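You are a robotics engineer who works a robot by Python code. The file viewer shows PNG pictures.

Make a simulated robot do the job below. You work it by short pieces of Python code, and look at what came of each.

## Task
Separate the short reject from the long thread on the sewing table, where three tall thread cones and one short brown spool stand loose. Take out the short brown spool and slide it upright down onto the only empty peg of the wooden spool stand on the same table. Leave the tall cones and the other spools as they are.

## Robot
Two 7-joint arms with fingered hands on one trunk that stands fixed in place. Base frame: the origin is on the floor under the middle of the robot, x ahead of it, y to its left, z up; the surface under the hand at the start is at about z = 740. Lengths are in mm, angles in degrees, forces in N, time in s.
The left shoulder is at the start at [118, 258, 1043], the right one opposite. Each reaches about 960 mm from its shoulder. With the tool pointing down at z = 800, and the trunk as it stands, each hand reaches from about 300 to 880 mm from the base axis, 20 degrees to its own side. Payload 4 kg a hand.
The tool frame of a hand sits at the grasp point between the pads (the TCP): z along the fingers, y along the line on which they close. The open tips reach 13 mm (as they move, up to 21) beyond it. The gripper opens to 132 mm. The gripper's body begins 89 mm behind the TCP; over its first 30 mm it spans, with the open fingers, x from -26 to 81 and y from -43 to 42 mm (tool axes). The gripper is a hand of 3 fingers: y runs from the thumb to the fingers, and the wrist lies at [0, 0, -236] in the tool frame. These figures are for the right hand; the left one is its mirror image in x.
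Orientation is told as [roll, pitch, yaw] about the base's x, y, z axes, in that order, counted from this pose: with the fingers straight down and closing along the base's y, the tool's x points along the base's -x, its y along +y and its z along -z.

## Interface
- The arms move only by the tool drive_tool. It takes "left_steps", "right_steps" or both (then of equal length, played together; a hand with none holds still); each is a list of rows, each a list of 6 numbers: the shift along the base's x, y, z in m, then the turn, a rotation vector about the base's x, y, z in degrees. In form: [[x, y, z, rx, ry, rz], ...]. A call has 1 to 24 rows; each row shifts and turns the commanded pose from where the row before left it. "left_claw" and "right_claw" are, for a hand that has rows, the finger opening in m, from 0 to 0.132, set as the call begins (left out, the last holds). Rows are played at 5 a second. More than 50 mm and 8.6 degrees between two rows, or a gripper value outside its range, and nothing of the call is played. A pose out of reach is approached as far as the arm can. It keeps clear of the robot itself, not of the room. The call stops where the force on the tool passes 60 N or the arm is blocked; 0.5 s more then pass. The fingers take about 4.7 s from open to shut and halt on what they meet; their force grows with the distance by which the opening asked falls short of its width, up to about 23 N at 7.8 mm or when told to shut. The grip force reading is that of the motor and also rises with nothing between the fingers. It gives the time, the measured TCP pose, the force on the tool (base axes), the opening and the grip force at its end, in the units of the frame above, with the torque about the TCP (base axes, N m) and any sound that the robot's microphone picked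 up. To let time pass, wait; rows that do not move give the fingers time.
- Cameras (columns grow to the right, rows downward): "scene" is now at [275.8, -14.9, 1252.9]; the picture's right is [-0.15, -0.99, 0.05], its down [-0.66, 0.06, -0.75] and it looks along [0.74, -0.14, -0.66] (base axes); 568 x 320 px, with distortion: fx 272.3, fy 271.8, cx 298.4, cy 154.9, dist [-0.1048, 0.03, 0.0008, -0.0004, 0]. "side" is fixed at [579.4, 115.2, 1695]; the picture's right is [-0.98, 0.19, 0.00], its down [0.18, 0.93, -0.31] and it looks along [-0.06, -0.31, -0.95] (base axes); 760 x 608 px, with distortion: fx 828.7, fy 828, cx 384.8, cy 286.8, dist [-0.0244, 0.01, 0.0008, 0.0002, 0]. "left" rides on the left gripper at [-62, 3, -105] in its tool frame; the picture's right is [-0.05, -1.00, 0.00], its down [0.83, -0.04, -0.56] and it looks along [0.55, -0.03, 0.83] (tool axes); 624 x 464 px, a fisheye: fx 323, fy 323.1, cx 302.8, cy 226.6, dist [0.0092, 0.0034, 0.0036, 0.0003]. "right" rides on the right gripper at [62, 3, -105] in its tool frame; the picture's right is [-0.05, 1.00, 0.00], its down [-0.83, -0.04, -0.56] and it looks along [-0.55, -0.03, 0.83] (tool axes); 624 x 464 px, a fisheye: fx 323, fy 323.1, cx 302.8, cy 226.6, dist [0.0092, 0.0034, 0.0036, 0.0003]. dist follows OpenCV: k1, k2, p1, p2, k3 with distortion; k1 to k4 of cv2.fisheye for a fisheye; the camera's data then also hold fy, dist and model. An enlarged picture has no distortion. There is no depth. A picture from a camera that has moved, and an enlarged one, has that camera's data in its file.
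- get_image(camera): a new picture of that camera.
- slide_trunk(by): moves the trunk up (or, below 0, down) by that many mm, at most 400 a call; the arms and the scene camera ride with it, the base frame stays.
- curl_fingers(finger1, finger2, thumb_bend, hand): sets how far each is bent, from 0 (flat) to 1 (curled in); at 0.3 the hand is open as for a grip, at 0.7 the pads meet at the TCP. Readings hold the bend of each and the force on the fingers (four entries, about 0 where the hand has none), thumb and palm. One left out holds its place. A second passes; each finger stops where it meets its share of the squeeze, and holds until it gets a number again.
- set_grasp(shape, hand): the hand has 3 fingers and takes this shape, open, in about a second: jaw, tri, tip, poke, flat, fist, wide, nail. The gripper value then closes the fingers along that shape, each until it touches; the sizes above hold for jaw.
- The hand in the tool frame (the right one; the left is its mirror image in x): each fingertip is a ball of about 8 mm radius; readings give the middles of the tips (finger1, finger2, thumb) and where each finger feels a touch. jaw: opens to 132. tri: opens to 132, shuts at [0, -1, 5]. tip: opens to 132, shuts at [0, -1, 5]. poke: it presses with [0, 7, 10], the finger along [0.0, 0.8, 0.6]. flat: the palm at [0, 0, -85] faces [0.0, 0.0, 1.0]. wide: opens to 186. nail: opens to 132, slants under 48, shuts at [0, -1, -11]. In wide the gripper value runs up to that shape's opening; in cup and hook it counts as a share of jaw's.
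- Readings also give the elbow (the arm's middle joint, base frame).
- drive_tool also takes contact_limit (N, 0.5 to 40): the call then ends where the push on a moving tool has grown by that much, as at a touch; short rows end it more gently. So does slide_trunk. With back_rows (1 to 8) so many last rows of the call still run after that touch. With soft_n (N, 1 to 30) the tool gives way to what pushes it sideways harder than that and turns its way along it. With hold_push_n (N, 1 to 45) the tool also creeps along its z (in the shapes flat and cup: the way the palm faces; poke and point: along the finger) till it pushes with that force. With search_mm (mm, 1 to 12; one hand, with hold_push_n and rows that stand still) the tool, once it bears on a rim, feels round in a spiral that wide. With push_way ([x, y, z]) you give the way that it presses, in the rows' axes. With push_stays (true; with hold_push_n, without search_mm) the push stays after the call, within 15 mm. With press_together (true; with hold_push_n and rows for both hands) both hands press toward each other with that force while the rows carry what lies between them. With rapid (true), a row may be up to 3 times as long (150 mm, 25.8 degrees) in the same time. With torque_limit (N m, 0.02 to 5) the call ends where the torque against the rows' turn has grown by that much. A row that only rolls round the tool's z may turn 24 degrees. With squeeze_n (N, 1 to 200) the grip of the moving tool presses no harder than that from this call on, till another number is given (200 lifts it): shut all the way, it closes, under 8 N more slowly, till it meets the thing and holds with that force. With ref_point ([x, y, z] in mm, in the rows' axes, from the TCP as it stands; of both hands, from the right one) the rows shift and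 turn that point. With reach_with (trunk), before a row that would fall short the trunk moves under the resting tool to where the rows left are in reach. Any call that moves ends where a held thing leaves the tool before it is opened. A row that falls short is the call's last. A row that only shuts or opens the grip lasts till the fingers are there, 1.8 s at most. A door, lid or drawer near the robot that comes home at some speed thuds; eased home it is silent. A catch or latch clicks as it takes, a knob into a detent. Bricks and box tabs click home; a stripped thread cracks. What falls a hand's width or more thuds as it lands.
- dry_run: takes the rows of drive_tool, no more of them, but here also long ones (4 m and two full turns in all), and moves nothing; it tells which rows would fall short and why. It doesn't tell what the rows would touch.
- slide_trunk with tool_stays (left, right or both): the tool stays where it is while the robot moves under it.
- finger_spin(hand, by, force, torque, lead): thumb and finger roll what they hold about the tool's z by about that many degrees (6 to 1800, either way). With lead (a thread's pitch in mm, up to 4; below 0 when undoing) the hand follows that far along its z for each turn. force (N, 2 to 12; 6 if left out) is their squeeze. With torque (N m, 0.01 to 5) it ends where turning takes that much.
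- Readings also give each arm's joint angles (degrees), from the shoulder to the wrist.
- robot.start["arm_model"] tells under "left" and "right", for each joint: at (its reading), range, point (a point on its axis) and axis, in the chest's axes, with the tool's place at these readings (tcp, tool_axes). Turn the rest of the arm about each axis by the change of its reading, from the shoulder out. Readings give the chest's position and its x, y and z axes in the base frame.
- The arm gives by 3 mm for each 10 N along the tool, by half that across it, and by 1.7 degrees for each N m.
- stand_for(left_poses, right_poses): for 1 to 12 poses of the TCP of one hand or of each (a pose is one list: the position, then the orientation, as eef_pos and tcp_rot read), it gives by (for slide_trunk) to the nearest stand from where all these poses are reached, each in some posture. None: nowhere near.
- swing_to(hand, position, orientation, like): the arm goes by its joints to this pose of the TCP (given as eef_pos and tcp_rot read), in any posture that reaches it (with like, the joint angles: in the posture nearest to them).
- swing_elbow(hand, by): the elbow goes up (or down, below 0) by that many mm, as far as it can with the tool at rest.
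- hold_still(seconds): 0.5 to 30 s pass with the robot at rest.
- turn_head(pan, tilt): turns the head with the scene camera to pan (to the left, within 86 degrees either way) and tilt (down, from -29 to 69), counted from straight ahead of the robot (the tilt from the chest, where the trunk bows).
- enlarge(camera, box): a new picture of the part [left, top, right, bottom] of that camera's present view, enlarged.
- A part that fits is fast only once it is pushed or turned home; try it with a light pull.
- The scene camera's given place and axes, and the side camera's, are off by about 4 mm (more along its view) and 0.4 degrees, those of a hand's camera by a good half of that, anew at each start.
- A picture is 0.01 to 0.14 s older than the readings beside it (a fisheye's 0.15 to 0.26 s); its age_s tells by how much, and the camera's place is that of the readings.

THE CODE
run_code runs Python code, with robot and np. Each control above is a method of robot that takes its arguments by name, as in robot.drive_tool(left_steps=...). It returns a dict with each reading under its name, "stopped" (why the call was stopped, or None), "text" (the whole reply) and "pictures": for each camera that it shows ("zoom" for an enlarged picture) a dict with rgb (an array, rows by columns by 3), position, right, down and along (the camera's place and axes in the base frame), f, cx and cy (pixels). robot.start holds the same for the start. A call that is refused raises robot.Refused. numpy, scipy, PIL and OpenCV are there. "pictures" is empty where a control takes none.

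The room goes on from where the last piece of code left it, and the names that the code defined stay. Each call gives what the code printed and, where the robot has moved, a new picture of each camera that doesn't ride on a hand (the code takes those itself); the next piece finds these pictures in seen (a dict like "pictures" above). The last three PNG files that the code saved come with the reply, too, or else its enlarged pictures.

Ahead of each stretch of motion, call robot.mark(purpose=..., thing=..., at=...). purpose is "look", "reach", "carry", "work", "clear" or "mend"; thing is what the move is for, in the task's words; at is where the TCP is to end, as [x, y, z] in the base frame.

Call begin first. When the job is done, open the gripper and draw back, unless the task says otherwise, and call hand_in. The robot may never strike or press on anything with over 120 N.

Request:
begin()

```text
The code runs in /workdir/runs/start0.
clock: 0.0
left_eef_pos: [606.2, 302.4, 1012.2]
left_tcp_rot: [0.0, 0.1, 0.0]
left_force: [0.4, -0.1, -0.1]
left_ft_torque: [0.0, -0.01, 0.0]
left_gripper_width: 131.8
left_gripper_force: 0.1
left_shape: jaw
left_bend: [0.3, 0.3, 0.3]
left_finger forces: [0.0, 0.1, 0.1, 0.0, 0.0, 0.0]
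left_fingertips: [[-12.1, 73.7, 4.9], [11.3, 74.6, 5.1], [-0.1, -75.5, 4.0]]
left_joint angles: [117.3, 55.6, -68.5, 106.7, 103.4, -115.3, 145.0]
left_elbow: [330.0, 521.5, 1083.1]
right_eef_pos: [594.4, -326.0, 1017.1]
right_tcp_rot: [0.1, 0.1, -0.1]
right_force: [-0.3, -0.5, 0.5]
right_ft_torque: [0.0, -0.01, 0.0]
right_gripper_width: 131.8
right_gripper_force: 0.2
right_shape: jaw
right_bend: [0.3, 0.3, 0.3]
right_finger forces: [0.0, 0.1, 0.0, 0.0, 0.0, 0.0]
right_fingertips: [[11.6, 73.7, 5.3], [-12.7, 73.7, 5.3], [0.0, -75.3, 4.3]]
right_joint angles: [121.0, 57.7, -74.6, 86.9, -84.7, 115.3, 121.4]
right_elbow: [318.3, -529.1, 1092.6]
trunk travel left (down, up): [-99.0, 362.0]
chest position: [86.5, -0.0, 1053.9]
chest axes: [[0.9429, -0.0001, -0.3331], [0.0002, 1.0, 0.0002], [0.3331, -0.0002, 0.9429]]
head pan, tilt: [-8.9, 21.9]
at 0 s; pictures: scene, side
```

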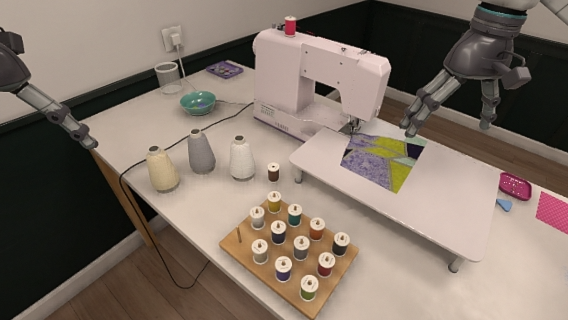

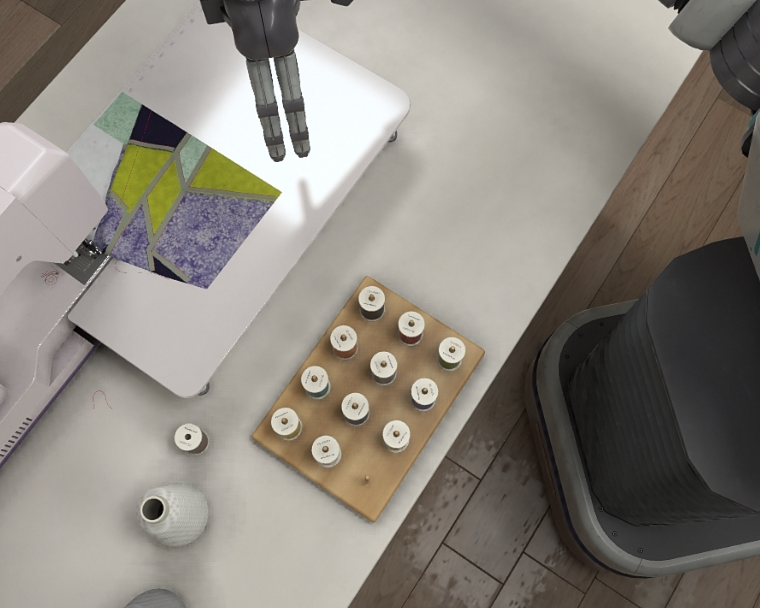

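```python
from PIL import Image
import cv2
print(robot.start.keys())
for k,p in robot.start['pictures'].items():
    print(k,{a:b for a,b in p.items() if a!='rgb'})
print(robot.start['arm_model'])
Z={}
Z['sc1']=robot.enlarge(camera='scene',box=[205,185,305,265])['pictures']['zoom']
Z['sc2']=robot.enlarge(camera='scene',box=[215,125,315,200])['pictures']['zoom']
Z['sc3']=robot.enlarge(camera='scene',box=[130,100,380,320])['pictures']['zoom']
for k in Z: print(k,Z[k]['rgb'].shape,{a:b for a,b in Z[k].items() if a!='rgb'})
```

```text
dict_keys(['stopped', 'text', 'clock', 'left_eef_pos', 'left_tcp_rot', 'left_force', 'left_ft_torque', 'left_gripper_width', 'left_gripper_force', 'left_shape', 'left_bend', 'left_finger forces', 'left_fingertips', 'left_joint angles', 'left_elbow', 'right_eef_pos', 'right_tcp_rot', 'right_force', 'right_ft_torque', 'right_gripper_width', 'right_gripper_force', 'right_shape', 'right_bend', 'right_finger forces', 'right_fingertips', 'right_joint angles', 'right_elbow', 'trunk travel left (down, up)', 'chest position', 'chest axes', 'head pan, tilt', 'pictures', 'arm_model'])
scene {'position': array([ 275.8,  -14.9, 1252.9]), 'right': array([-0.1469, -0.9878,  0.0517]), 'down': array([-0.6567,  0.0583, -0.7519]), 'along': array([ 0.7397, -0.1444, -0.6573]), 'f': 272.3, 'cx': 298.4, 'cy': 154.9, 'fy': 271.8, 'dist': array([-0.1048,  0.03  ,  0.0008, -0.0004,  0.    ]), 'model': 'radial', 'age_s': 0.025}
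right {'position': array([ 531.8, -323.3, 1120.6]), 'right': array([ 0.0538,  0.9985, -0.    ]), 'down': array([ 0.8305, -0.0447,  0.5552]), 'along': array([ 0.5544, -0.0299, -0.8317]), 'f': 323.0, 'cx': 302.8, 'cy': 226.6, 'fy': 323.1, 'dist': array([0.0092, 0.0034, 0.0036, 0.0003]), 'model': 'fisheye', 'age_s': 0.181}
left {'position': array([ 668. ,  306. , 1116.3]), 'right': array([ 5.080e-02, -9.987e-01, -7.000e-04]), 'down': array([-0.8301, -0.0426,  0.5561]), 'along': array([-0.5554, -0.0277, -0.8311]), 'f': 323.0, 'cx': 302.8, 'cy': 226.6, 'fy': 323.1, 'dist': array([0.0092, 0.0034, 0.0036, 0.0003]), 'model': 'fisheye', 'age_s': 0.224}
side {'position': array([ 579.4,  115.2, 1695. ]), 'right': array([-0.9814,  0.1922,  0.    ]), 'down': array([ 0.1825,  0.9319, -0.3134]), 'along': array([-0.0602, -0.3076, -0.9496]), 'f': 828.7, 'cx': 384.8, 'cy': 286.8, 'fy': 828.0, 'dist': array([-0.0244,  0.01  ,  0.0008,  0.0002,  0.    ]), 'model': 'radial', 'age_s': 0.1}
{'left': {'at': [117.31, 55.59, -68.47, 106.74, 103.44, -115.29, 145.03], 'range': [[-66.0, 170.0], [-23.0, 147.0], [-147.0, 147.0], [2.0, 144.0], [-164.0, 164.0], [-115.0, 115.0], [-172.0, 172.0]], 'point': [[33.8, 184.8, -0.6], [33.8, 258.4, -0.6], [84.8, 342.4, 26.1], [219.9, 522.0, 109.9], [280.6, 453.8, 192.7], [417.9, 303.5, 356.8], [436.5, 303.5, 305.0]], 'axis': [[-0.0001, -1.0, 0.0002], [-0.4639, 0.0002, 0.8859], [-0.5007, -0.825, -0.262], [0.6998, -0.2076, -0.6836], [-0.3438, 0.741, -0.5769], [-0.7718, -0.5729, -0.276], [-0.3369, 0.0003, 0.9416]], 'slides': [False, False, False, False, False, False, False], 'tcp': [497.6, 303.5, 134.2], 'tool_axes': [[-0.9416, 0.0004, -0.3369], [0.0004, 1.0, -0.0001], [0.3369, -0.0003, -0.9416]]}, 'right': {'at': [120.99, 57.66, -74.58, 86.93, -84.68, 115.35, 121.42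], 'range': [[-66.0, 170.0], [-23.0, 147.0], [-147.0, 147.0], [2.0, 144.0], [-164.0, 164.0], [-115.0, 115.0], [-172.0, 172.0]], 'point': [[33.8, -184.5, -0.5], [33.8, -258.0, -0.5], [80.3, -344.1, 27.9], [206.5, -528.7, 114.5], [289.3, -500.2, 201.3], [404.6, -325.6, 358.1], [423.2, -325.6, 306.3]], 'axis': [[-0.0001, -1.0, 0.0002], [0.5198, -0.0002, -0.8543], [0.4569, -0.8449, 0.2781], [-0.693, -0.1421, 0.7067], [0.5813, 0.4697, 0.6644], [-0.4889, 0.8544, -0.1763], [0.339, -0.0001, -0.9408]], 'slides': [False, False, False, False, False, False, False], 'tcp': [484.7, -325.6, 135.7], 'tool_axes': [[-0.9408, 0.0018, -0.339], [0.0018, 1.0, 0.0005], [0.339, -0.0001, -0.9408]]}}
sc1 (319, 568, 3) {'position': array([ 275.8,  -14.9, 1252.9]), 'right': array([-0.1469, -0.9878,  0.0517]), 'down': array([-0.6567,  0.0583, -0.7519]), 'along': array([ 0.7397, -0.1444, -0.6573]), 'f': 1044.6, 'cx': 455.0, 'cy': -115.7, 'age_s': 0.025}
sc2 (319, 568, 3) {'position': array([ 275.8,  -14.9, 1252.9]), 'right': array([-0.1469, -0.9878,  0.0517]), 'down': array([-0.6567,  0.0583, -0.7519]), 'along': array([ 0.7397, -0.1444, -0.6573]), 'f': 1142.7, 'cx': 425.9, 'cy': 127.1, 'age_s': 0.025}
sc3 (319, 568, 3) {'position': array([ 275.8,  -14.9, 1252.9]), 'right': array([-0.1469, -0.9878,  0.0517]), 'down': array([-0.6567,  0.0583, -0.7519]), 'along': array([ 0.7397, -0.1444, -0.6573]), 'f': 370.6, 'cx': 348.4, 'cy': 78.2, 'age_s': 0.025}
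at 0 s; pictures: 002_zoom.png, 003_zoom.png, 004_zoom.png
```

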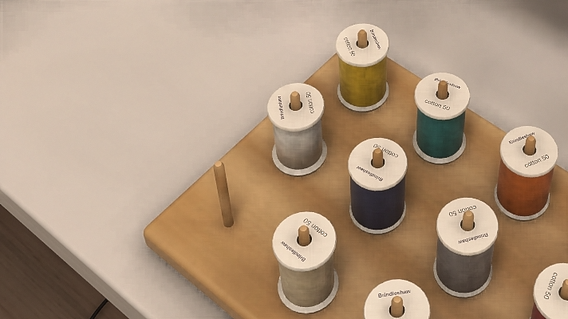

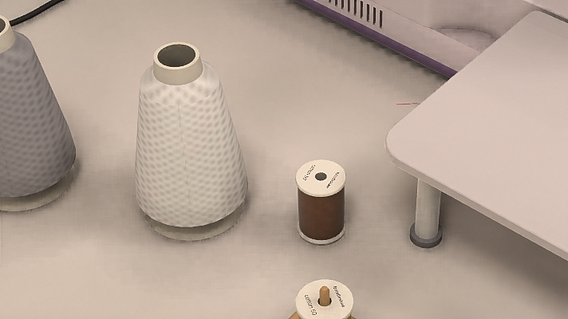

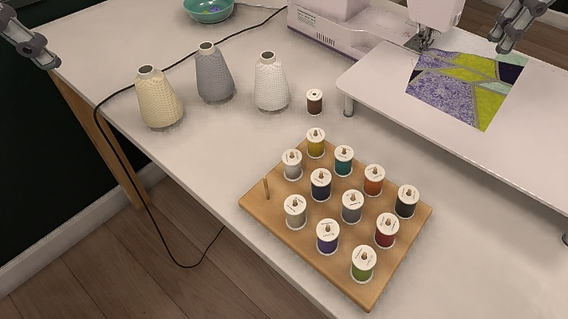

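```python
Z['sd1']=robot.enlarge(camera='side',box=[300,410,430,530])['pictures']['zoom']
Z['sd2']=robot.enlarge(camera='side',box=[130,380,260,500])['pictures']['zoom']
Z['sd3']=robot.enlarge(camera='side',box=[110,260,500,600])['pictures']['zoom']
for k in Z: print(k,Z[k]['rgb'].shape,{a:b for a,b in Z[k].items() if a!='rgb'})
```

```text
sc1 (319, 568, 3) {'position': array([ 275.8,  -14.9, 1252.9]), 'right': array([-0.1469, -0.9878,  0.0517]), 'down': array([-0.6567,  0.0583, -0.7519]), 'along': array([ 0.7397, -0.1444, -0.6573]), 'f': 1044.6, 'cx': 455.0, 'cy': -115.7, 'age_s': 0.025}
sc2 (319, 568, 3) {'position': array([ 275.8,  -14.9, 1252.9]), 'right': array([-0.1469, -0.9878,  0.0517]), 'down': array([-0.6567,  0.0583, -0.7519]), 'along': array([ 0.7397, -0.1444, -0.6573]), 'f': 1142.7, 'cx': 425.9, 'cy': 127.1, 'age_s': 0.025}
sc3 (319, 568, 3) {'position': array([ 275.8,  -14.9, 1252.9]), 'right': array([-0.1469, -0.9878,  0.0517]), 'down': array([-0.6567,  0.0583, -0.7519]), 'along': array([ 0.7397, -0.1444, -0.6573]), 'f': 370.6, 'cx': 348.4, 'cy': 78.2, 'age_s': 0.025}
sd1 (607, 760, 3) {'position': array([ 579.4,  115.2, 1695. ]), 'right': array([-0.9814,  0.1922,  0.    ]), 'down': array([ 0.1825,  0.9319, -0.3134]), 'along': array([-0.0602, -0.3076, -0.9496]), 'f': 4174.6, 'cx': 479.8, 'cy': -621.5, 'age_s': 0.1}
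sd2 (607, 760, 3) {'position': array([ 579.4,  115.2, 1695. ]), 'right': array([-0.9814,  0.1922,  0.    ]), 'down': array([ 0.1825,  0.9319, -0.3134]), 'along': array([-0.0602, -0.3076, -0.9496]), 'f': 4168.6, 'cx': 1337.2, 'cy': -469.7, 'age_s': 0.1}
sd3 (607, 760, 3) {'position': array([ 579.4,  115.2, 1695. ]), 'right': array([-0.9814,  0.1922,  0.    ]), 'down': array([ 0.1825,  0.9319, -0.3134]), 'along': array([-0.0602, -0.3076, -0.9496]), 'f': 1470.7, 'cx': 522.6, 'cy': 47.8, 'age_s': 0.1}
at 0 s; pictures: 005_zoom.png, 006_zoom.png, 007_zoom.png
```

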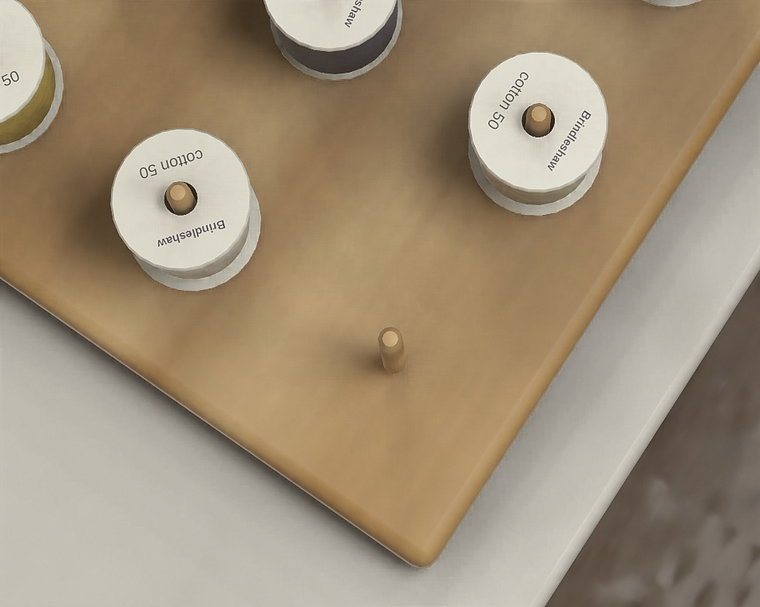

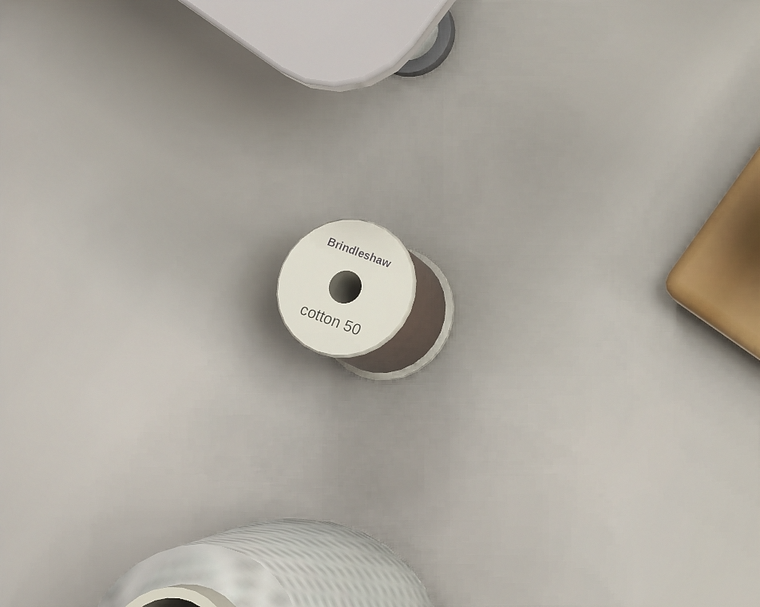

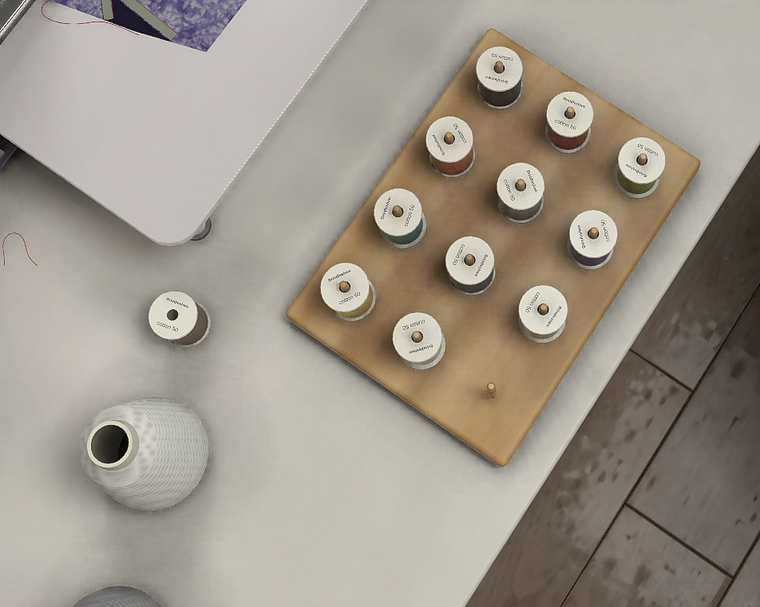

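```python
def ray(p,u,v):
    f=p['f'];fy=p.get('fy',f)
    K=np.array([[f,0,p['cx']],[0,fy,p['cy']],[0,0,1.]])
    pt=np.array([[[u,v]]],float)
    if p.get('model')=='fisheye': x,y=cv2.fisheye.undistortPoints(pt,K,np.array(p['dist']))[0,0]
    elif p.get('model')=='radial': x,y=cv2.undistortPoints(pt,K,np.array(p['dist']))[0,0]
    else: x,y=(u-p['cx'])/f,(v-p['cy'])/fy
    d=np.array(p['along'])+x*np.array(p['right'])+y*np.array(p['down'])
    return np.array(p['position'],float),d/np.linalg.norm(d)
def proj(p,P):
    P=np.atleast_2d(np.array(P,float))
    R=np.array([p['right'],p['down'],p['along']]); Q=(P-p['position'])@R.T
    f=p['f'];fy=p.get('fy',f)
    K=np.array([[f,0,p['cx']],[0,fy,p['cy']],[0,0,1.]])
    if p.get('model')=='fisheye': return cv2.fisheye.projectPoints(Q[None],np.zeros(3),np.zeros(3),K,np.array(p['dist']))[0][0]
    D=np.array(p['dist']) if p.get('model')=='radial' else np.zeros(5)
    return cv2.projectPoints(Q,np.zeros(3),np.zeros(3),K,D)[0][:,0]
def tri(*rs):
    A=np.zeros((3,3));b=np.zeros(3)
    for o,d in rs:
        M=np.eye(3)-np.outer(d,d);A+=M;b+=M@o
    P=np.linalg.solve(A,b)
    return P.round(1),[round(float(np.linalg.norm(np.cross(P-o,d))),1) for o,d in rs]
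def atz(r,z):
    o,d=r;return (o+d*(z-o[2])/d[2]).round(1)
pairs={'pegtop':(('sc1',218,163),('sd1',389.5,338)),
'pegbase':(('sc1',228,223),('sd1',393.5,361)),
'spooltop':(('sc2',320.5,176.5),('sd2',345,287)),
'white peg':(('sc1',294,94),('sd1',177.5,191)),
'beige peg':(('sc1',302.5,229),('sd1',538.5,114)),
'white top':(('sc1',295.5,105),('sd1',181,199)),
'beige top':(('sc1',304.5,239),('sd1',538,121)),
'conetop':(('sc2',176,55),('sd3',110,444)),
'corner':(('sc1',145,233),('sd1',424,562)),
'green peg':(('sc3',363,253),('sd3',642,158)),
'black peg':(('sc3',409,190),('sd3',499,65)),
'yellow peg':(('sc1',361.5,32),('sd3',343,285)),
}
for k,(a,b) in pairs.items():
    print(k,tri(ray(Z[a[0]],*a[1:]),ray(Z[b[0]],*b[1:])))
```

```text
pegtop (array([581.5,  32.2, 809. ]), [1.6, 1.6])
pegbase (array([581.7,  32.1, 754.4]), [1.8, 1.8])
spooltop (array([766.3, -50.4, 783.3]), [1.2, 1.2])
white peg (array([619.7,  -6. , 808.5]), [1.8, 1.8])
beige peg (array([542. ,  -7.3, 807.5]), [1.8, 1.8])
white top (array([619.8,  -5.9, 798.8]), [1.4, 1.4])
beige top (array([542.1,  -7.5, 798.2]), [1.4, 1.4])
conetop (array([793. ,  27.1, 858.3]), [1.3, 1.3])
corner (array([583. ,  75. , 750.8]), [1.7, 1.7])
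green peg (array([463.9, -85.8, 806. ]), [1.9, 1.9])
black peg (array([ 540. , -163.1,  806.2]), [1.1, 1.1])
yellow peg (array([658.2, -43.8, 808.3]), [1.3, 1.3])
at 0 s; pictures: none, as the robot has not moved
```

```python
S=robot.start['pictures']
Image.fromarray(S['right']['rgb']).save('r.png');Image.fromarray(S['left']['rgb']).save('l.png')
Z['sc4']=robot.enlarge(camera='scene',box=[240,0,568,200])['pictures']['zoom']
Image.fromarray(Z['sc4']['rgb']).resize((1136,638),Image.BICUBIC).save('s.png')
print('leg',atz(ray(Z['sc2'],426,236),742),atz(ray(Z['sd2'],415,37),742))
print('cloth corner',tri(ray(S['scene'],340,165),ray(S['side'],206,289)),tri(ray(S['scene'],397,194),ray(S['side'],281,192)))
for uv in [(340,88),(400,68),(290,77),(180,0),(450,0)]: print('ext',atz(ray(Z['sd2'],*uv),815))
print('needle',tri(ray(S['scene'],352,133),ray(S['side'],95,255)))
for uv in [(208,455),(152,511),(152,398)]: print('cone',atz(ray(Z['sd3'],*uv),755))
```

```text
leg [ 750.4 -112.3  742. ] [ 752.2 -113.3  742. ]
cloth corner (array([ 719.8, -203.7,  818.9]), [0.6, 0.6]) (array([ 619.7, -306.2,  816.7]), [0.1, 0.1])
ext [756. -88. 815.]
ext [742.9 -89.8 815. ]
ext [766.2 -92.4 815. ]
ext [ 787.4 -113.5  815. ]
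ext [ 730.6 -102.4  815. ]
needle (array([ 837.4, -267.9,  821.8]), [0.3, 0.3])
cone [761.   32.9 755. ]
cone [798.7  59.1 755. ]
cone [791.   -7.9 755. ]
at 0 s; pictures: r.png, l.png, s.png
```

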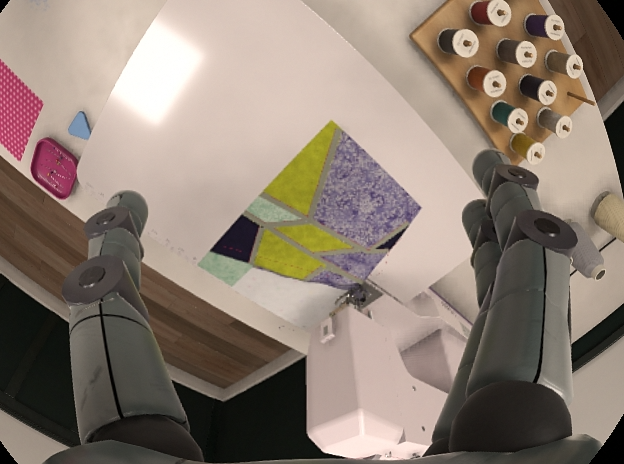

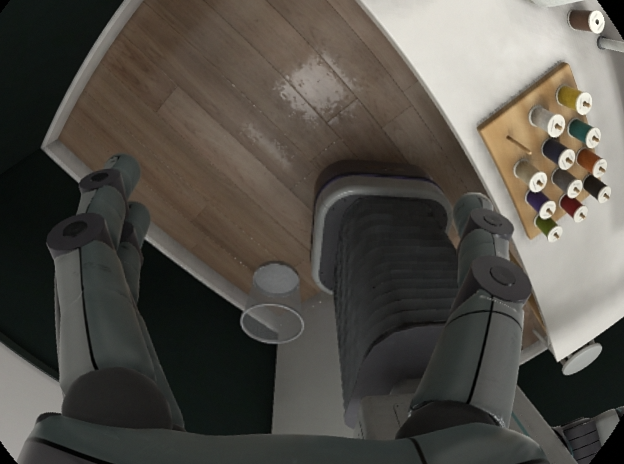

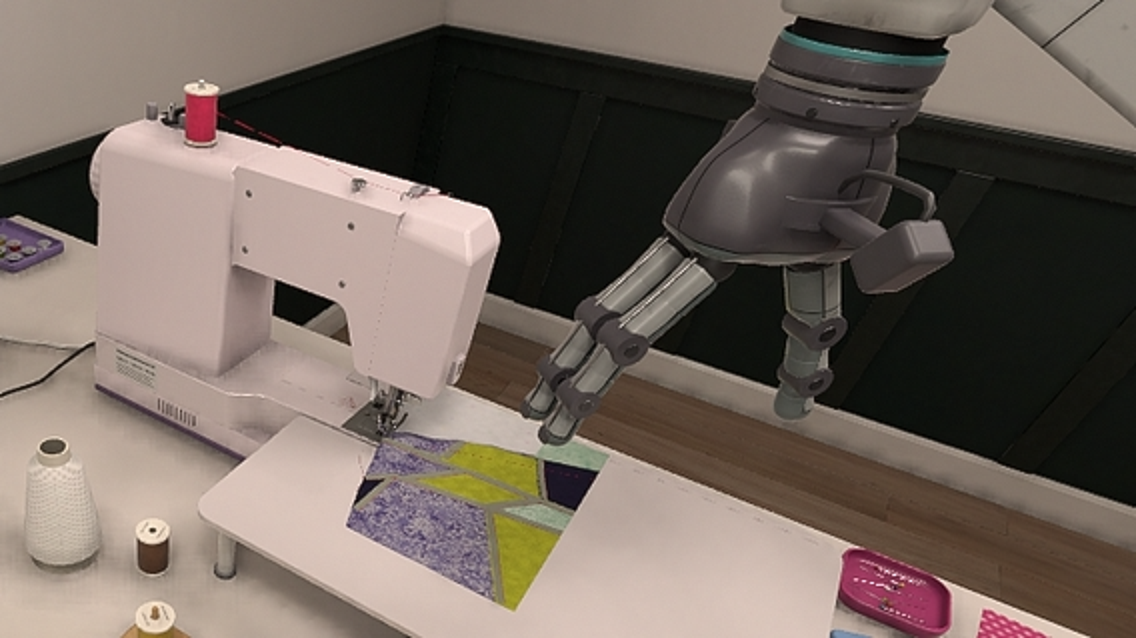

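```python
from scipy.spatial.transform import Rotation as Rot
print('head',tri(ray(Z['sc4'],487/2,208/2),ray(S['side'],18,125)),tri(ray(Z['sc4'],470/2,238/2),ray(S['side'],52,160)),tri(ray(Z['sc4'],428/2,400/2),ray(S['side'],108,210)))
print('left cam check',proj(S['left'],[[581.5,32.2,809],[766.3,-50.4,783.3]]))
R0=np.diag([-1.,1,-1])
def Rof(rpy): return Rot.from_euler('xyz',rpy,degrees=True)
def bez(ps,t):
    ps=[np.array(p,float) for p in ps]
    while len(ps)>1: ps=[(1-t)*a+t*b for a,b in zip(ps,ps[1:])]
    return ps[0]
def path(st,ctrl,rpy,n,turn=(0,1)):
    ps=[np.array(st['right_eef_pos'],float)]+list(ctrl)
    T=np.linspace(0,1,400);C=np.array([bez(ps,t) for t in T]);L=np.r_[0,np.cumsum(np.linalg.norm(np.diff(C,axis=0),axis=1))]
    u=np.linspace(0,1,n+1);s=(1-np.cos(np.pi*u))/2
    P=np.array([np.interp(s*L[-1],L,C[:,i]) for i in range(3)]).T
    rv=(Rof(rpy)*Rof(st['right_tcp_rot']).inv()).as_rotvec(degrees=True)
    w=(1-np.cos(np.pi*np.clip((u-turn[0])/(turn[1]-turn[0]),0,1)))/2
    return [[float(x) for x in np.r_[(P[i+1]-P[i])/1000,rv*(w[i+1]-w[i])]] for i in range(n)]
def show(r):
    print('stopped',r['stopped'])
    for k in r:
        if k.startswith('right_') or k in('clock','chest position','left_eef_pos') or 'sound' in k: print(k,r[k])
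st=robot.start
rows=path(st,[[690,-140,1017],[767,-51,975],[767,-51,870]],[0,0,60],15)
print(np.round(rows,3))
print(robot.dry_run(right_steps=rows+[[0,0,-.095,0,0,0],[0,0,.11,0,0,0],[-.185,.083,0,0,0,-60],[0,0,-.095,0,0,0]])['text'])
```

```text
head (array([ 833. , -311.9, 1034.7]), [1.4, 1.4]) (array([ 809.4, -286.2, 1019.6]), [4.7, 4.7]) (array([ 801.9, -289. ,  881.7]), [1.1, 1.1])
left cam check [[531.16341747 152.43451355]
 [596.87531687  21.67471082]]
[[ 2.000e-03  4.000e-03 -0.000e+00 -0.000e+00 -2.000e-03  6.570e-01]
 [ 6.000e-03  1.100e-02 -0.000e+00 -1.000e-03 -5.000e-03  1.941e+00]
 [ 1.000e-02  1.800e-02 -0.000e+00 -2.000e-03 -7.000e-03  3.141e+00]
 [ 1.300e-02  2.400e-02 -1.000e-03 -3.000e-03 -1.000e-02  4.204e+00]
 [ 1.600e-02  2.900e-02 -2.000e-03 -3.000e-03 -1.200e-02  5.082e+00]
 [ 1.900e-02  3.200e-02 -4.000e-03 -4.000e-03 -1.400e-02  5.739e+00]
 [ 2.100e-02  3.400e-02 -7.000e-03 -4.000e-03 -1.500e-02  6.145e+00]
 [ 2.200e-02  3.400e-02 -1.000e-02 -4.000e-03 -1.500e-02  6.282e+00]
 [ 2.100e-02  3.100e-02 -1.500e-02 -4.000e-03 -1.500e-02  6.145e+00]
 [ 1.800e-02  2.600e-02 -2.000e-02 -4.000e-03 -1.400e-02  5.739e+00]
 [ 1.400e-02  1.800e-02 -2.500e-02 -3.000e-03 -1.200e-02  5.082e+00]
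 [ 8.000e-03  9.000e-03 -2.500e-02 -3.000e-03 -1.000e-02  4.204e+00]
 [ 3.000e-03  4.000e-03 -2.000e-02 -2.000e-03 -7.000e-03  3.141e+00]
 [ 1.000e-03  1.000e-03 -1.300e-02 -1.000e-03 -5.000e-03  1.941e+00]
 [ 0.000e+00  0.000e+00 -4.000e-03 -0.000e+00 -2.000e-03  6.570e-01]]
every row is in reach
right fingertips at the last pose, as now bent (base frame): [[569.0, 106.0, 786.0], [593.0, 106.0, 786.0], [581.0, -43.0, 787.0]]
at 0 s; pictures: scene, side
```

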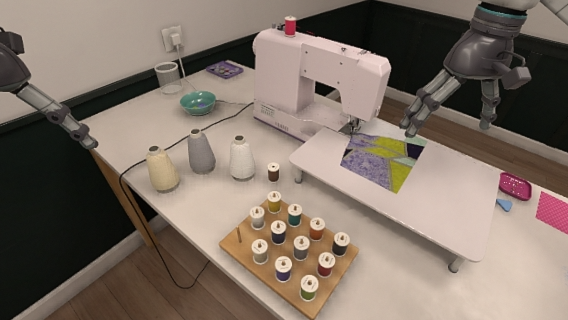

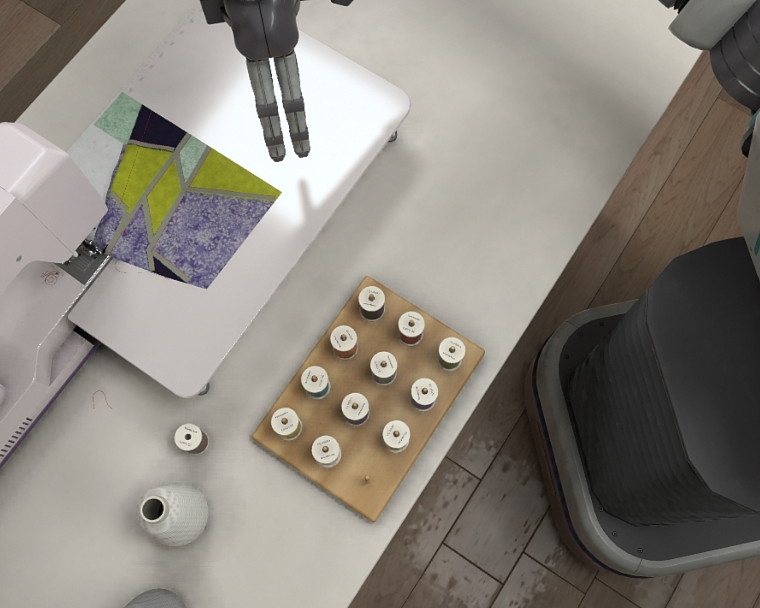

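```python
robot.mark(purpose='reach',thing='short brown spool',at=[767,-51,776])
rows=path(st,[[680,-150,1017],[767,-51,985],[767,-51,850]],[0,0,60],16,turn=(0,.85))
st=robot.drive_tool(right_steps=rows,right_claw=0.056)
show(st)
H1=robot.get_image(camera='right')['pictures']['right']
Image.fromarray(H1['rgb']).save('r.png')
u,v=proj(H1,[766.3,-50.4,770])[0];print(u,v)
Z['h1']=robot.enlarge(camera='right',box=[int(u-70),int(v-52),int(u+70),int(v+52)])['pictures']['zoom']
Image.fromarray(Z['h1']['rgb']).save('rz.png')
print(proj(Z['h1'],[766.3,-50.4,783.3]))
```

```text
stopped None
clock 4.4
left_eef_pos [606.5, 304.2, 1011.6]
right_eef_pos [766.2, -52.5, 850.0]
right_tcp_rot [0.0, 0.1, 60.0]
right_force [0.1, 0.1, 0.7]
right_ft_torque [0.0, -0.01, -0.01]
right_gripper_width 55.8
right_gripper_force 0.2
right_shape jaw
right_bend [0.53, 0.53, 0.53]
right_finger forces [0.1, 0.1, 0.1, 0.0, 0.1, 0.0]
right_fingertips [[11.6, 36.0, 4.9], [-12.5, 35.9, 5.1], [-0.1, -37.2, 4.3]]
right_joint angles [113.7, 7.6, -91.3, 38.4, -86.8, 92.9, 61.0]
right_elbow [458.6, -272.5, 1074.2]
chest position [87.1, 1.0, 1055.6]
301.1765838754353 143.07889489849202
[[312.77002795 360.5886398 ]]
at 4 s; pictures: scene, side, r.png, rz.png
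```

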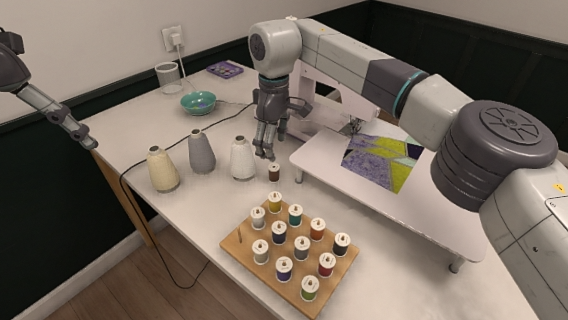

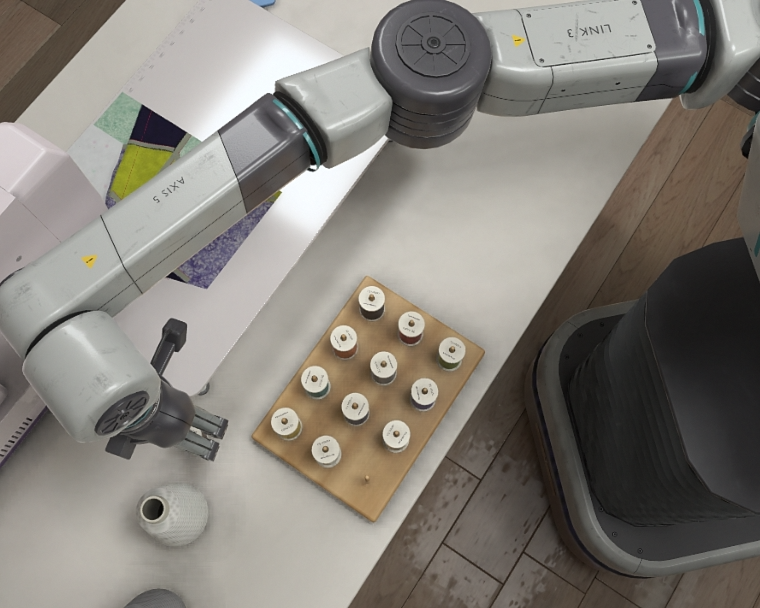

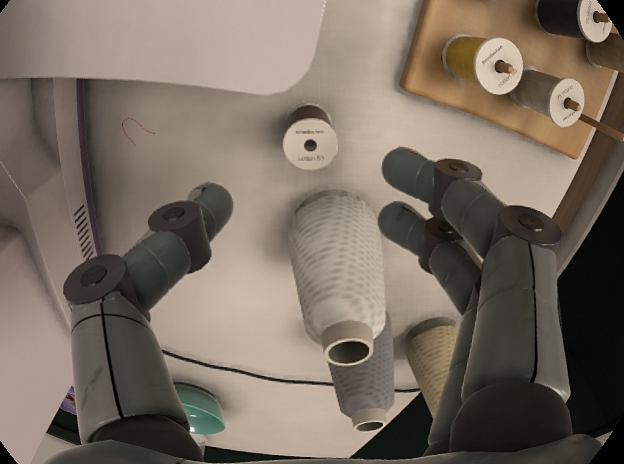

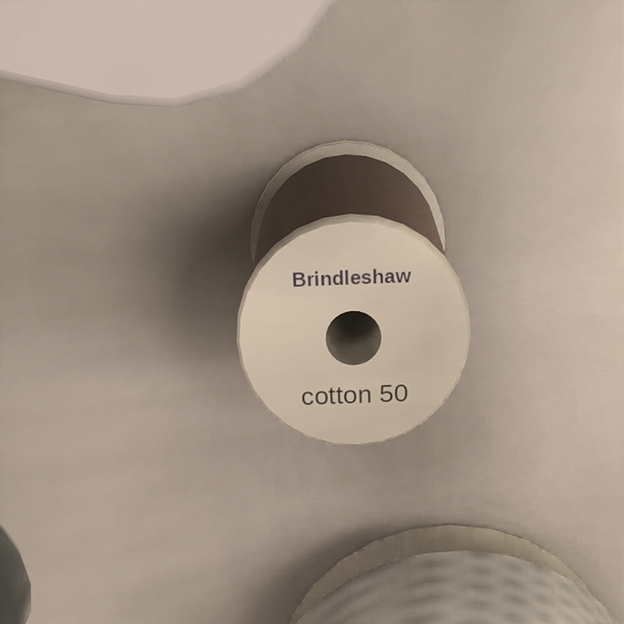

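```python
print(atz(ray(Z['h1'],353.5,337.5),783.3), tri(ray(Z['h1'],353.5,337.5),ray(Z['sc2'],320.5,176.5),ray(Z['sd2'],345,287)))
def T(st): return Rof(st['right_tcp_rot']).as_matrix()@R0,np.array(st['right_eef_pos'],float)
st1=st
def sph(p,c,r):
    d=c-p['position'];D=np.linalg.norm(d);d/=D
    a=np.cross(d,[0,0,1.]);a/=np.linalg.norm(a);b=np.cross(d,a)
    t=np.linspace(0,2*np.pi,60);rr=r*D/np.sqrt(D*D-r*r)
    return c+rr*(np.outer(np.cos(t),a)+np.outer(np.sin(t),b))
def overlay(p,curves,fn,sc=2):
    im=cv2.resize(np.ascontiguousarray(p['rgb']),None,fx=sc,fy=sc,interpolation=cv2.INTER_CUBIC)
    for c in curves:
        for u,v in proj(p,c):
            if abs(u)<5000 and abs(v)<5000: cv2.circle(im,(int(round((u+.5)*sc-.5)),int(round((v+.5)*sc-.5))),1,(0,255,0),-1)
    Image.fromarray(im).save(fn)
Z['h1f']=robot.enlarge(camera='right',box=[350,130,480,260])['pictures']['zoom']
Z['h1t']=robot.enlarge(camera='right',box=[145,150,275,280])['pictures']['zoom']
Z['h1s']=robot.enlarge(camera='right',box=[440,0,624,170])['pictures']['zoom']
R,t=T(st)
for k in('h1f','h1t'):
    overlay(Z[k],[sph(Z[k],t+R@np.array(f),8) for f in st['right_fingertips']],k+'.png',sc=1.5)
Image.fromarray(Z['h1s']['rgb']).save('h1s.png')
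print(R.T@(H1['position']-t))
```

```text
[760.1 -50.1 783.3] (array([762.7, -50.3, 786.3]), [3.1, 1.2, 3.1])
[  60.94608925    5.44749167 -103.8937873 ]
at 4 s; pictures: h1f.png, h1t.png, h1s.png
```

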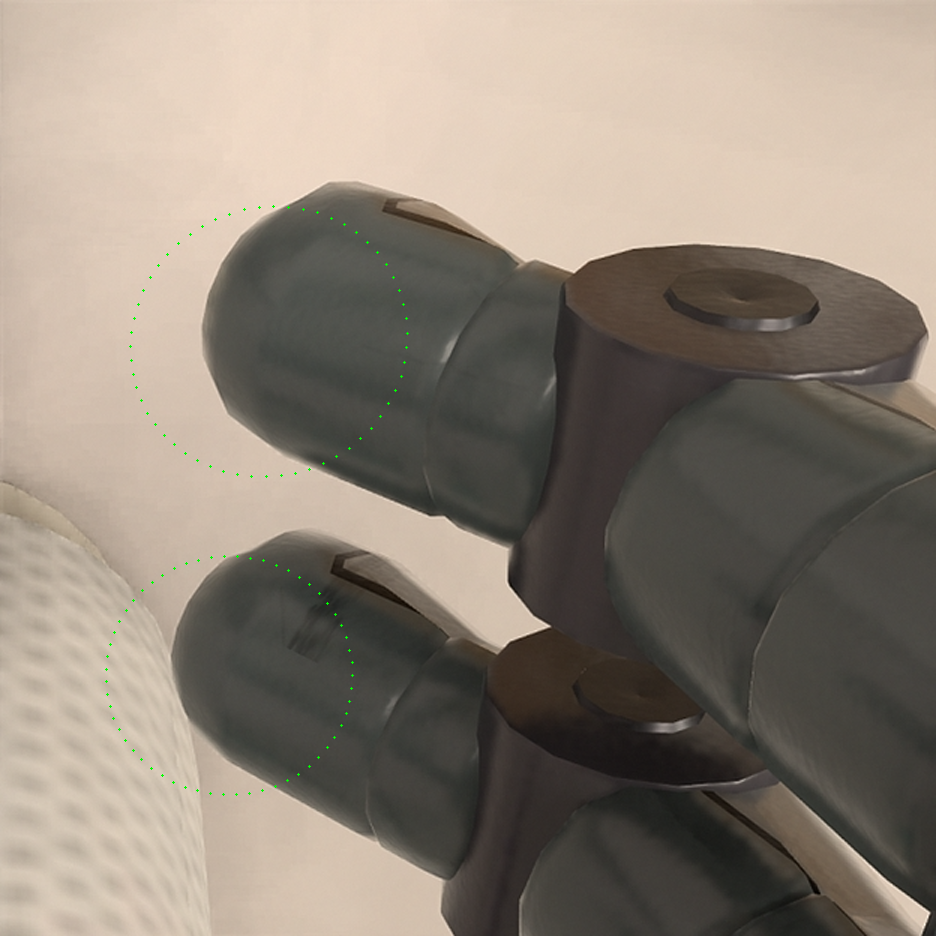

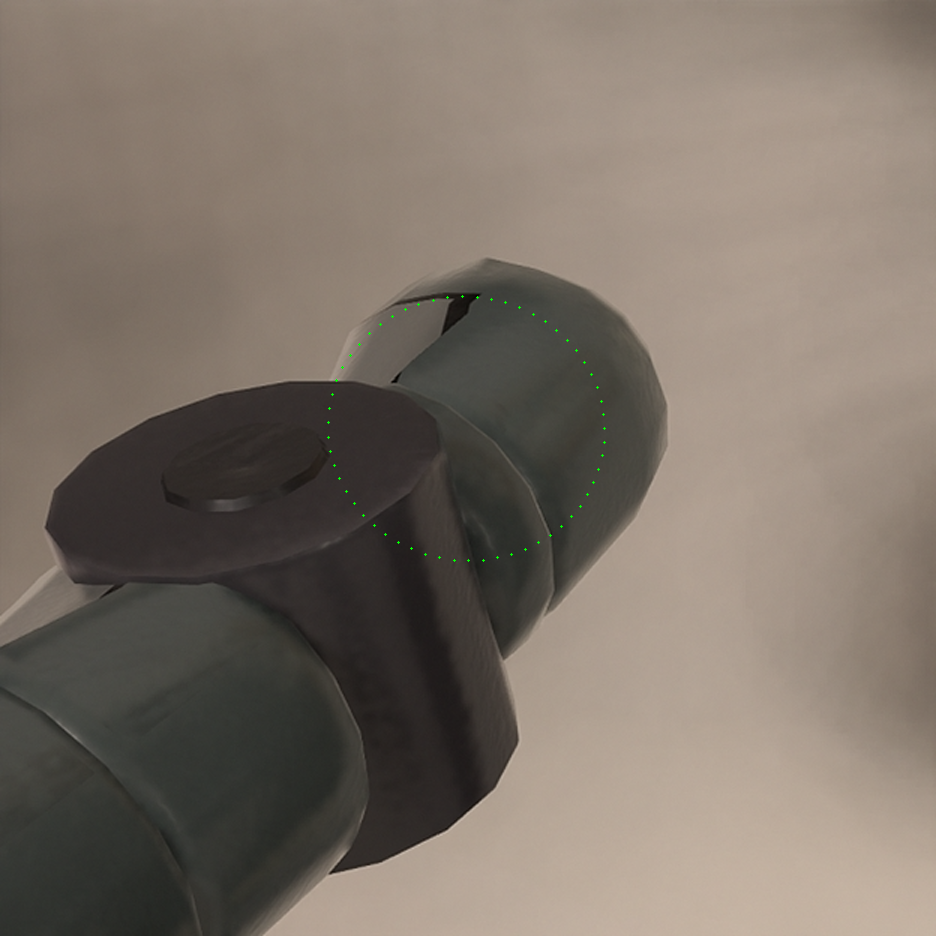

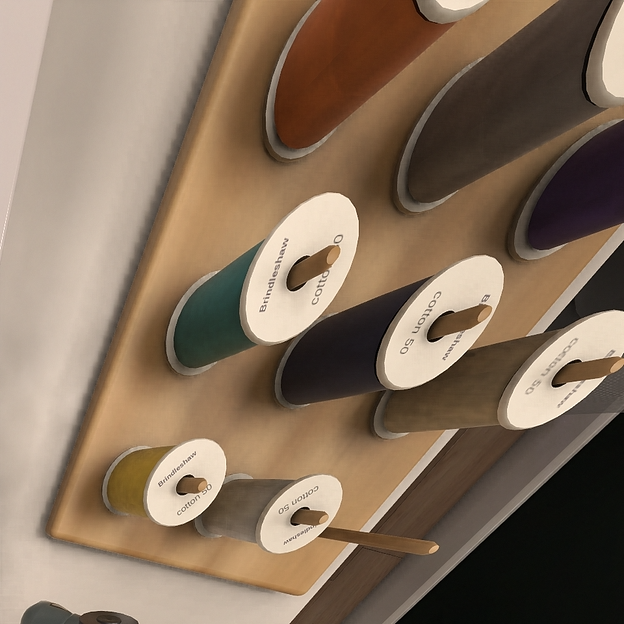

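```python
robot.mark(purpose='reach',thing='short brown spool',at=[764,-52,775])
rows=path(st,[[763.8,-52.1,820],[763.8,-52.1,775]],[0,0,60],7)
st=robot.drive_tool(right_steps=rows)
show(st)
Z['h2']=robot.enlarge(camera='right',box=[190,110,430,290])['pictures']['zoom']
st2=st
Image.fromarray(Z['h2']['rgb']).save('rz.png')
```

```text
stopped None
clock 6.1
left_eef_pos [606.5, 304.2, 1011.7]
right_eef_pos [762.7, -50.9, 777.6]
right_tcp_rot [-0.3, -0.5, 60.0]
right_force [1.1, -0.1, 0.3]
right_ft_torque [0.0, 0.02, 0.02]
right_gripper_width 55.8
right_gripper_force 0.0
right_shape jaw
right_bend [0.53, 0.53, 0.53]
right_finger forces [0.0, 0.0, 0.0, 0.1, 0.0, 0.0]
right_fingertips [[11.6, 36.0, 4.9], [-12.5, 35.9, 5.1], [-0.1, -37.2, 4.3]]
right_joint angles [108.1, 8.9, -92.7, 41.2, -88.7, 86.6, 62.4]
right_elbow [456.6, -281.5, 1037.7]
chest position [87.1, 1.0, 1055.5]
at 6 s; pictures: scene, side, rz.png
```

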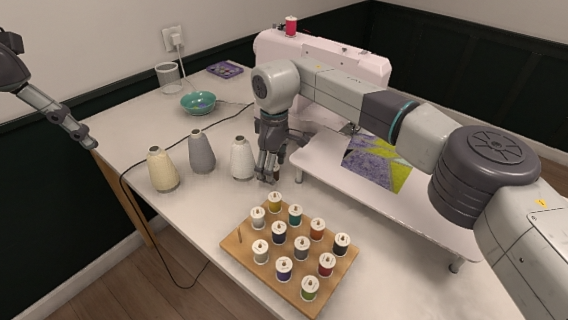

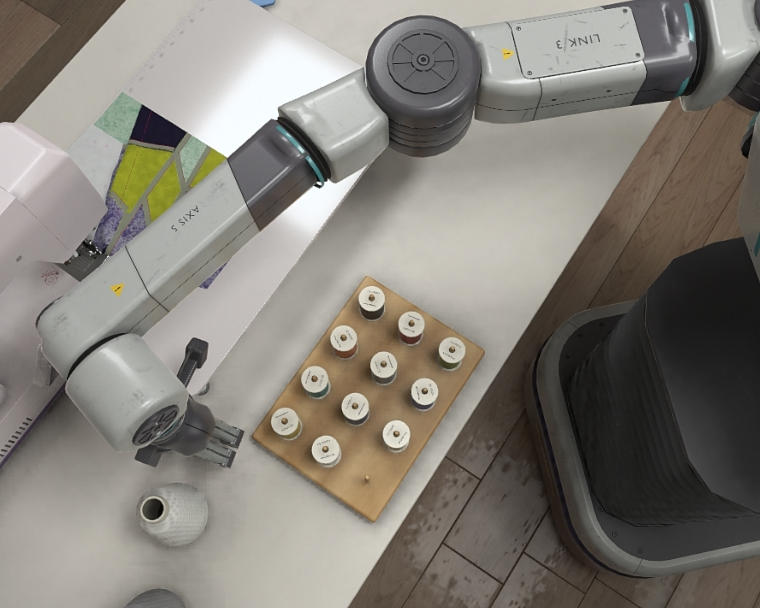

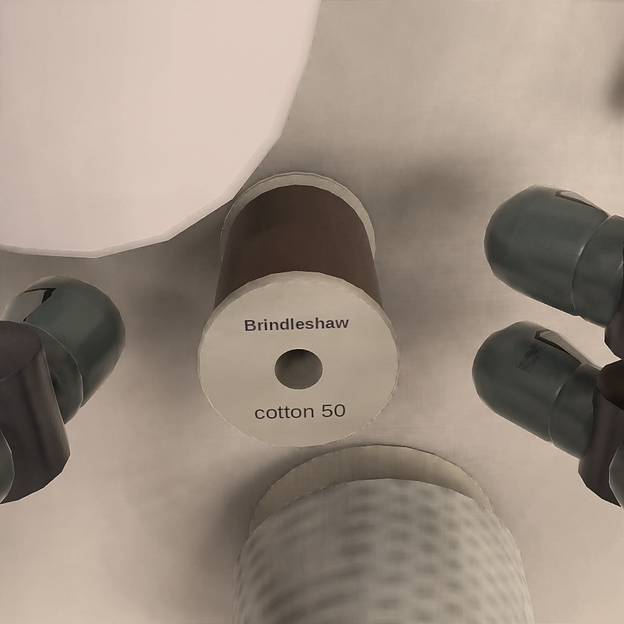

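```python
g=robot.get_image(camera='right');print(g.keys());print(g['text'])
R1,t1=T(st1)
camR=R1.T@np.array([H1['right'],H1['down'],H1['along']]).T; camt=R1.T@(H1['position']-t1)
def toolof(p):
    R=np.array([p['right'],p['down'],p['along']]).T@camR.T
    return R,p['position']-R@camt
OFF=np.array([-0.8,-3.0,0])
def cor(p):
    q=dict(p);R,t=toolof(p);q['position']=p['position']+R@OFF;return q
R,t=toolof(Z['h2']);print(t,Rot.from_matrix(R@R0).as_euler('xyz',degrees=True))
P=tri(ray(cor(Z['h1']),353.5,337.5),ray(cor(Z['h2']),298.5,368.5));print(P)
print(R.T@(P[0]-t))
def circ(c,r,ax=(0,0,1),n=60):
    ax=np.array(ax,float);a=np.cross(ax,[1,0,0.]);a/=np.linalg.norm(a);b=np.cross(ax,a);t=np.linspace(0,2*np.pi,n)
    return np.array(c)+r*(np.outer(np.cos(t),a)+np.outer(np.sin(t),b))
c=P[0]
overlay(cor(Z['h2']),[circ(c,15),circ(c,3.5,n=20),circ(c-[0,0,45],15)]+[sph(cor(Z['h2']),t+R@np.array(f),r) for f,r in zip(st['right_fingertips'],(8,8,9))],'o.png',1.5)
```

```text
dict_keys(['stopped', 'text', 'taken', 'pictures'])
taken
[762.41010896 -51.42300117 776.6628706 ] [-0.24339657 -0.31610699 60.0633436 ]
(array([762.3, -51.8, 786.8]), [0.3, 0.3])
[  0.32649806  -0.13531151 -10.13864945]
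at 6 s; pictures: o.png
```

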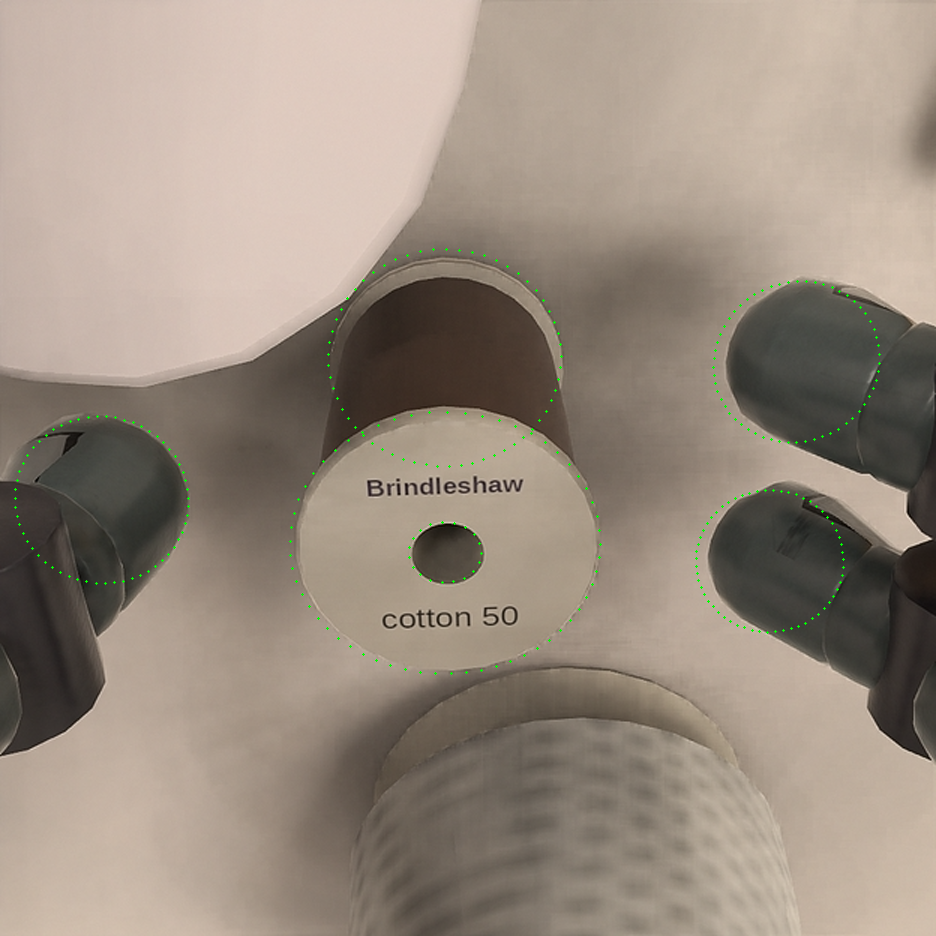

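```python
st=robot.drive_tool(right_steps=[[0]*6],right_claw=0.0,squeeze_n=12)
show(st)
Z['h3']=robot.enlarge(camera='right',box=[190,110,430,290])['pictures']['zoom']
st3=st
Z['sc5']=robot.enlarge(camera='scene',box=[225,135,321,195])['pictures']['zoom']
```

```text
stopped None
clock 8.3
left_eef_pos [606.6, 304.4, 1011.5]
right_eef_pos [762.6, -50.5, 777.9]
right_tcp_rot [-0.3, -0.5, 60.0]
right_force [0.7, -0.5, 0.4]
right_mean force [0.14, -0.1, 0.01]
right_ft_torque [0.01, -0.02, 0.01]
right_gripper_width 22.0
right_gripper_force 8.8
right_shape jaw
right_bend [0.64, 0.63, 0.63]
right_finger forces [3.3, 4.2, 0.0, 0.0, 7.5, 0.0]
right_fingertips [[11.7, 18.0, 5.9], [-12.4, 20.1, 4.9], [0.0, -20.2, 3.2]]
right_touch [[8.3, 13.1, 5.6], [-7.8, 15.0, 4.7], [-0.4, -13.3, 3.3]]
right_joint angles [108.1, 8.9, -92.7, 41.2, -88.7, 86.6, 62.4]
right_elbow [459.6, -280.1, 1037.8]
chest position [87.1, 1.1, 1055.5]
at 8 s; pictures: scene, side, 023_zoom.png, 024_zoom.png
```

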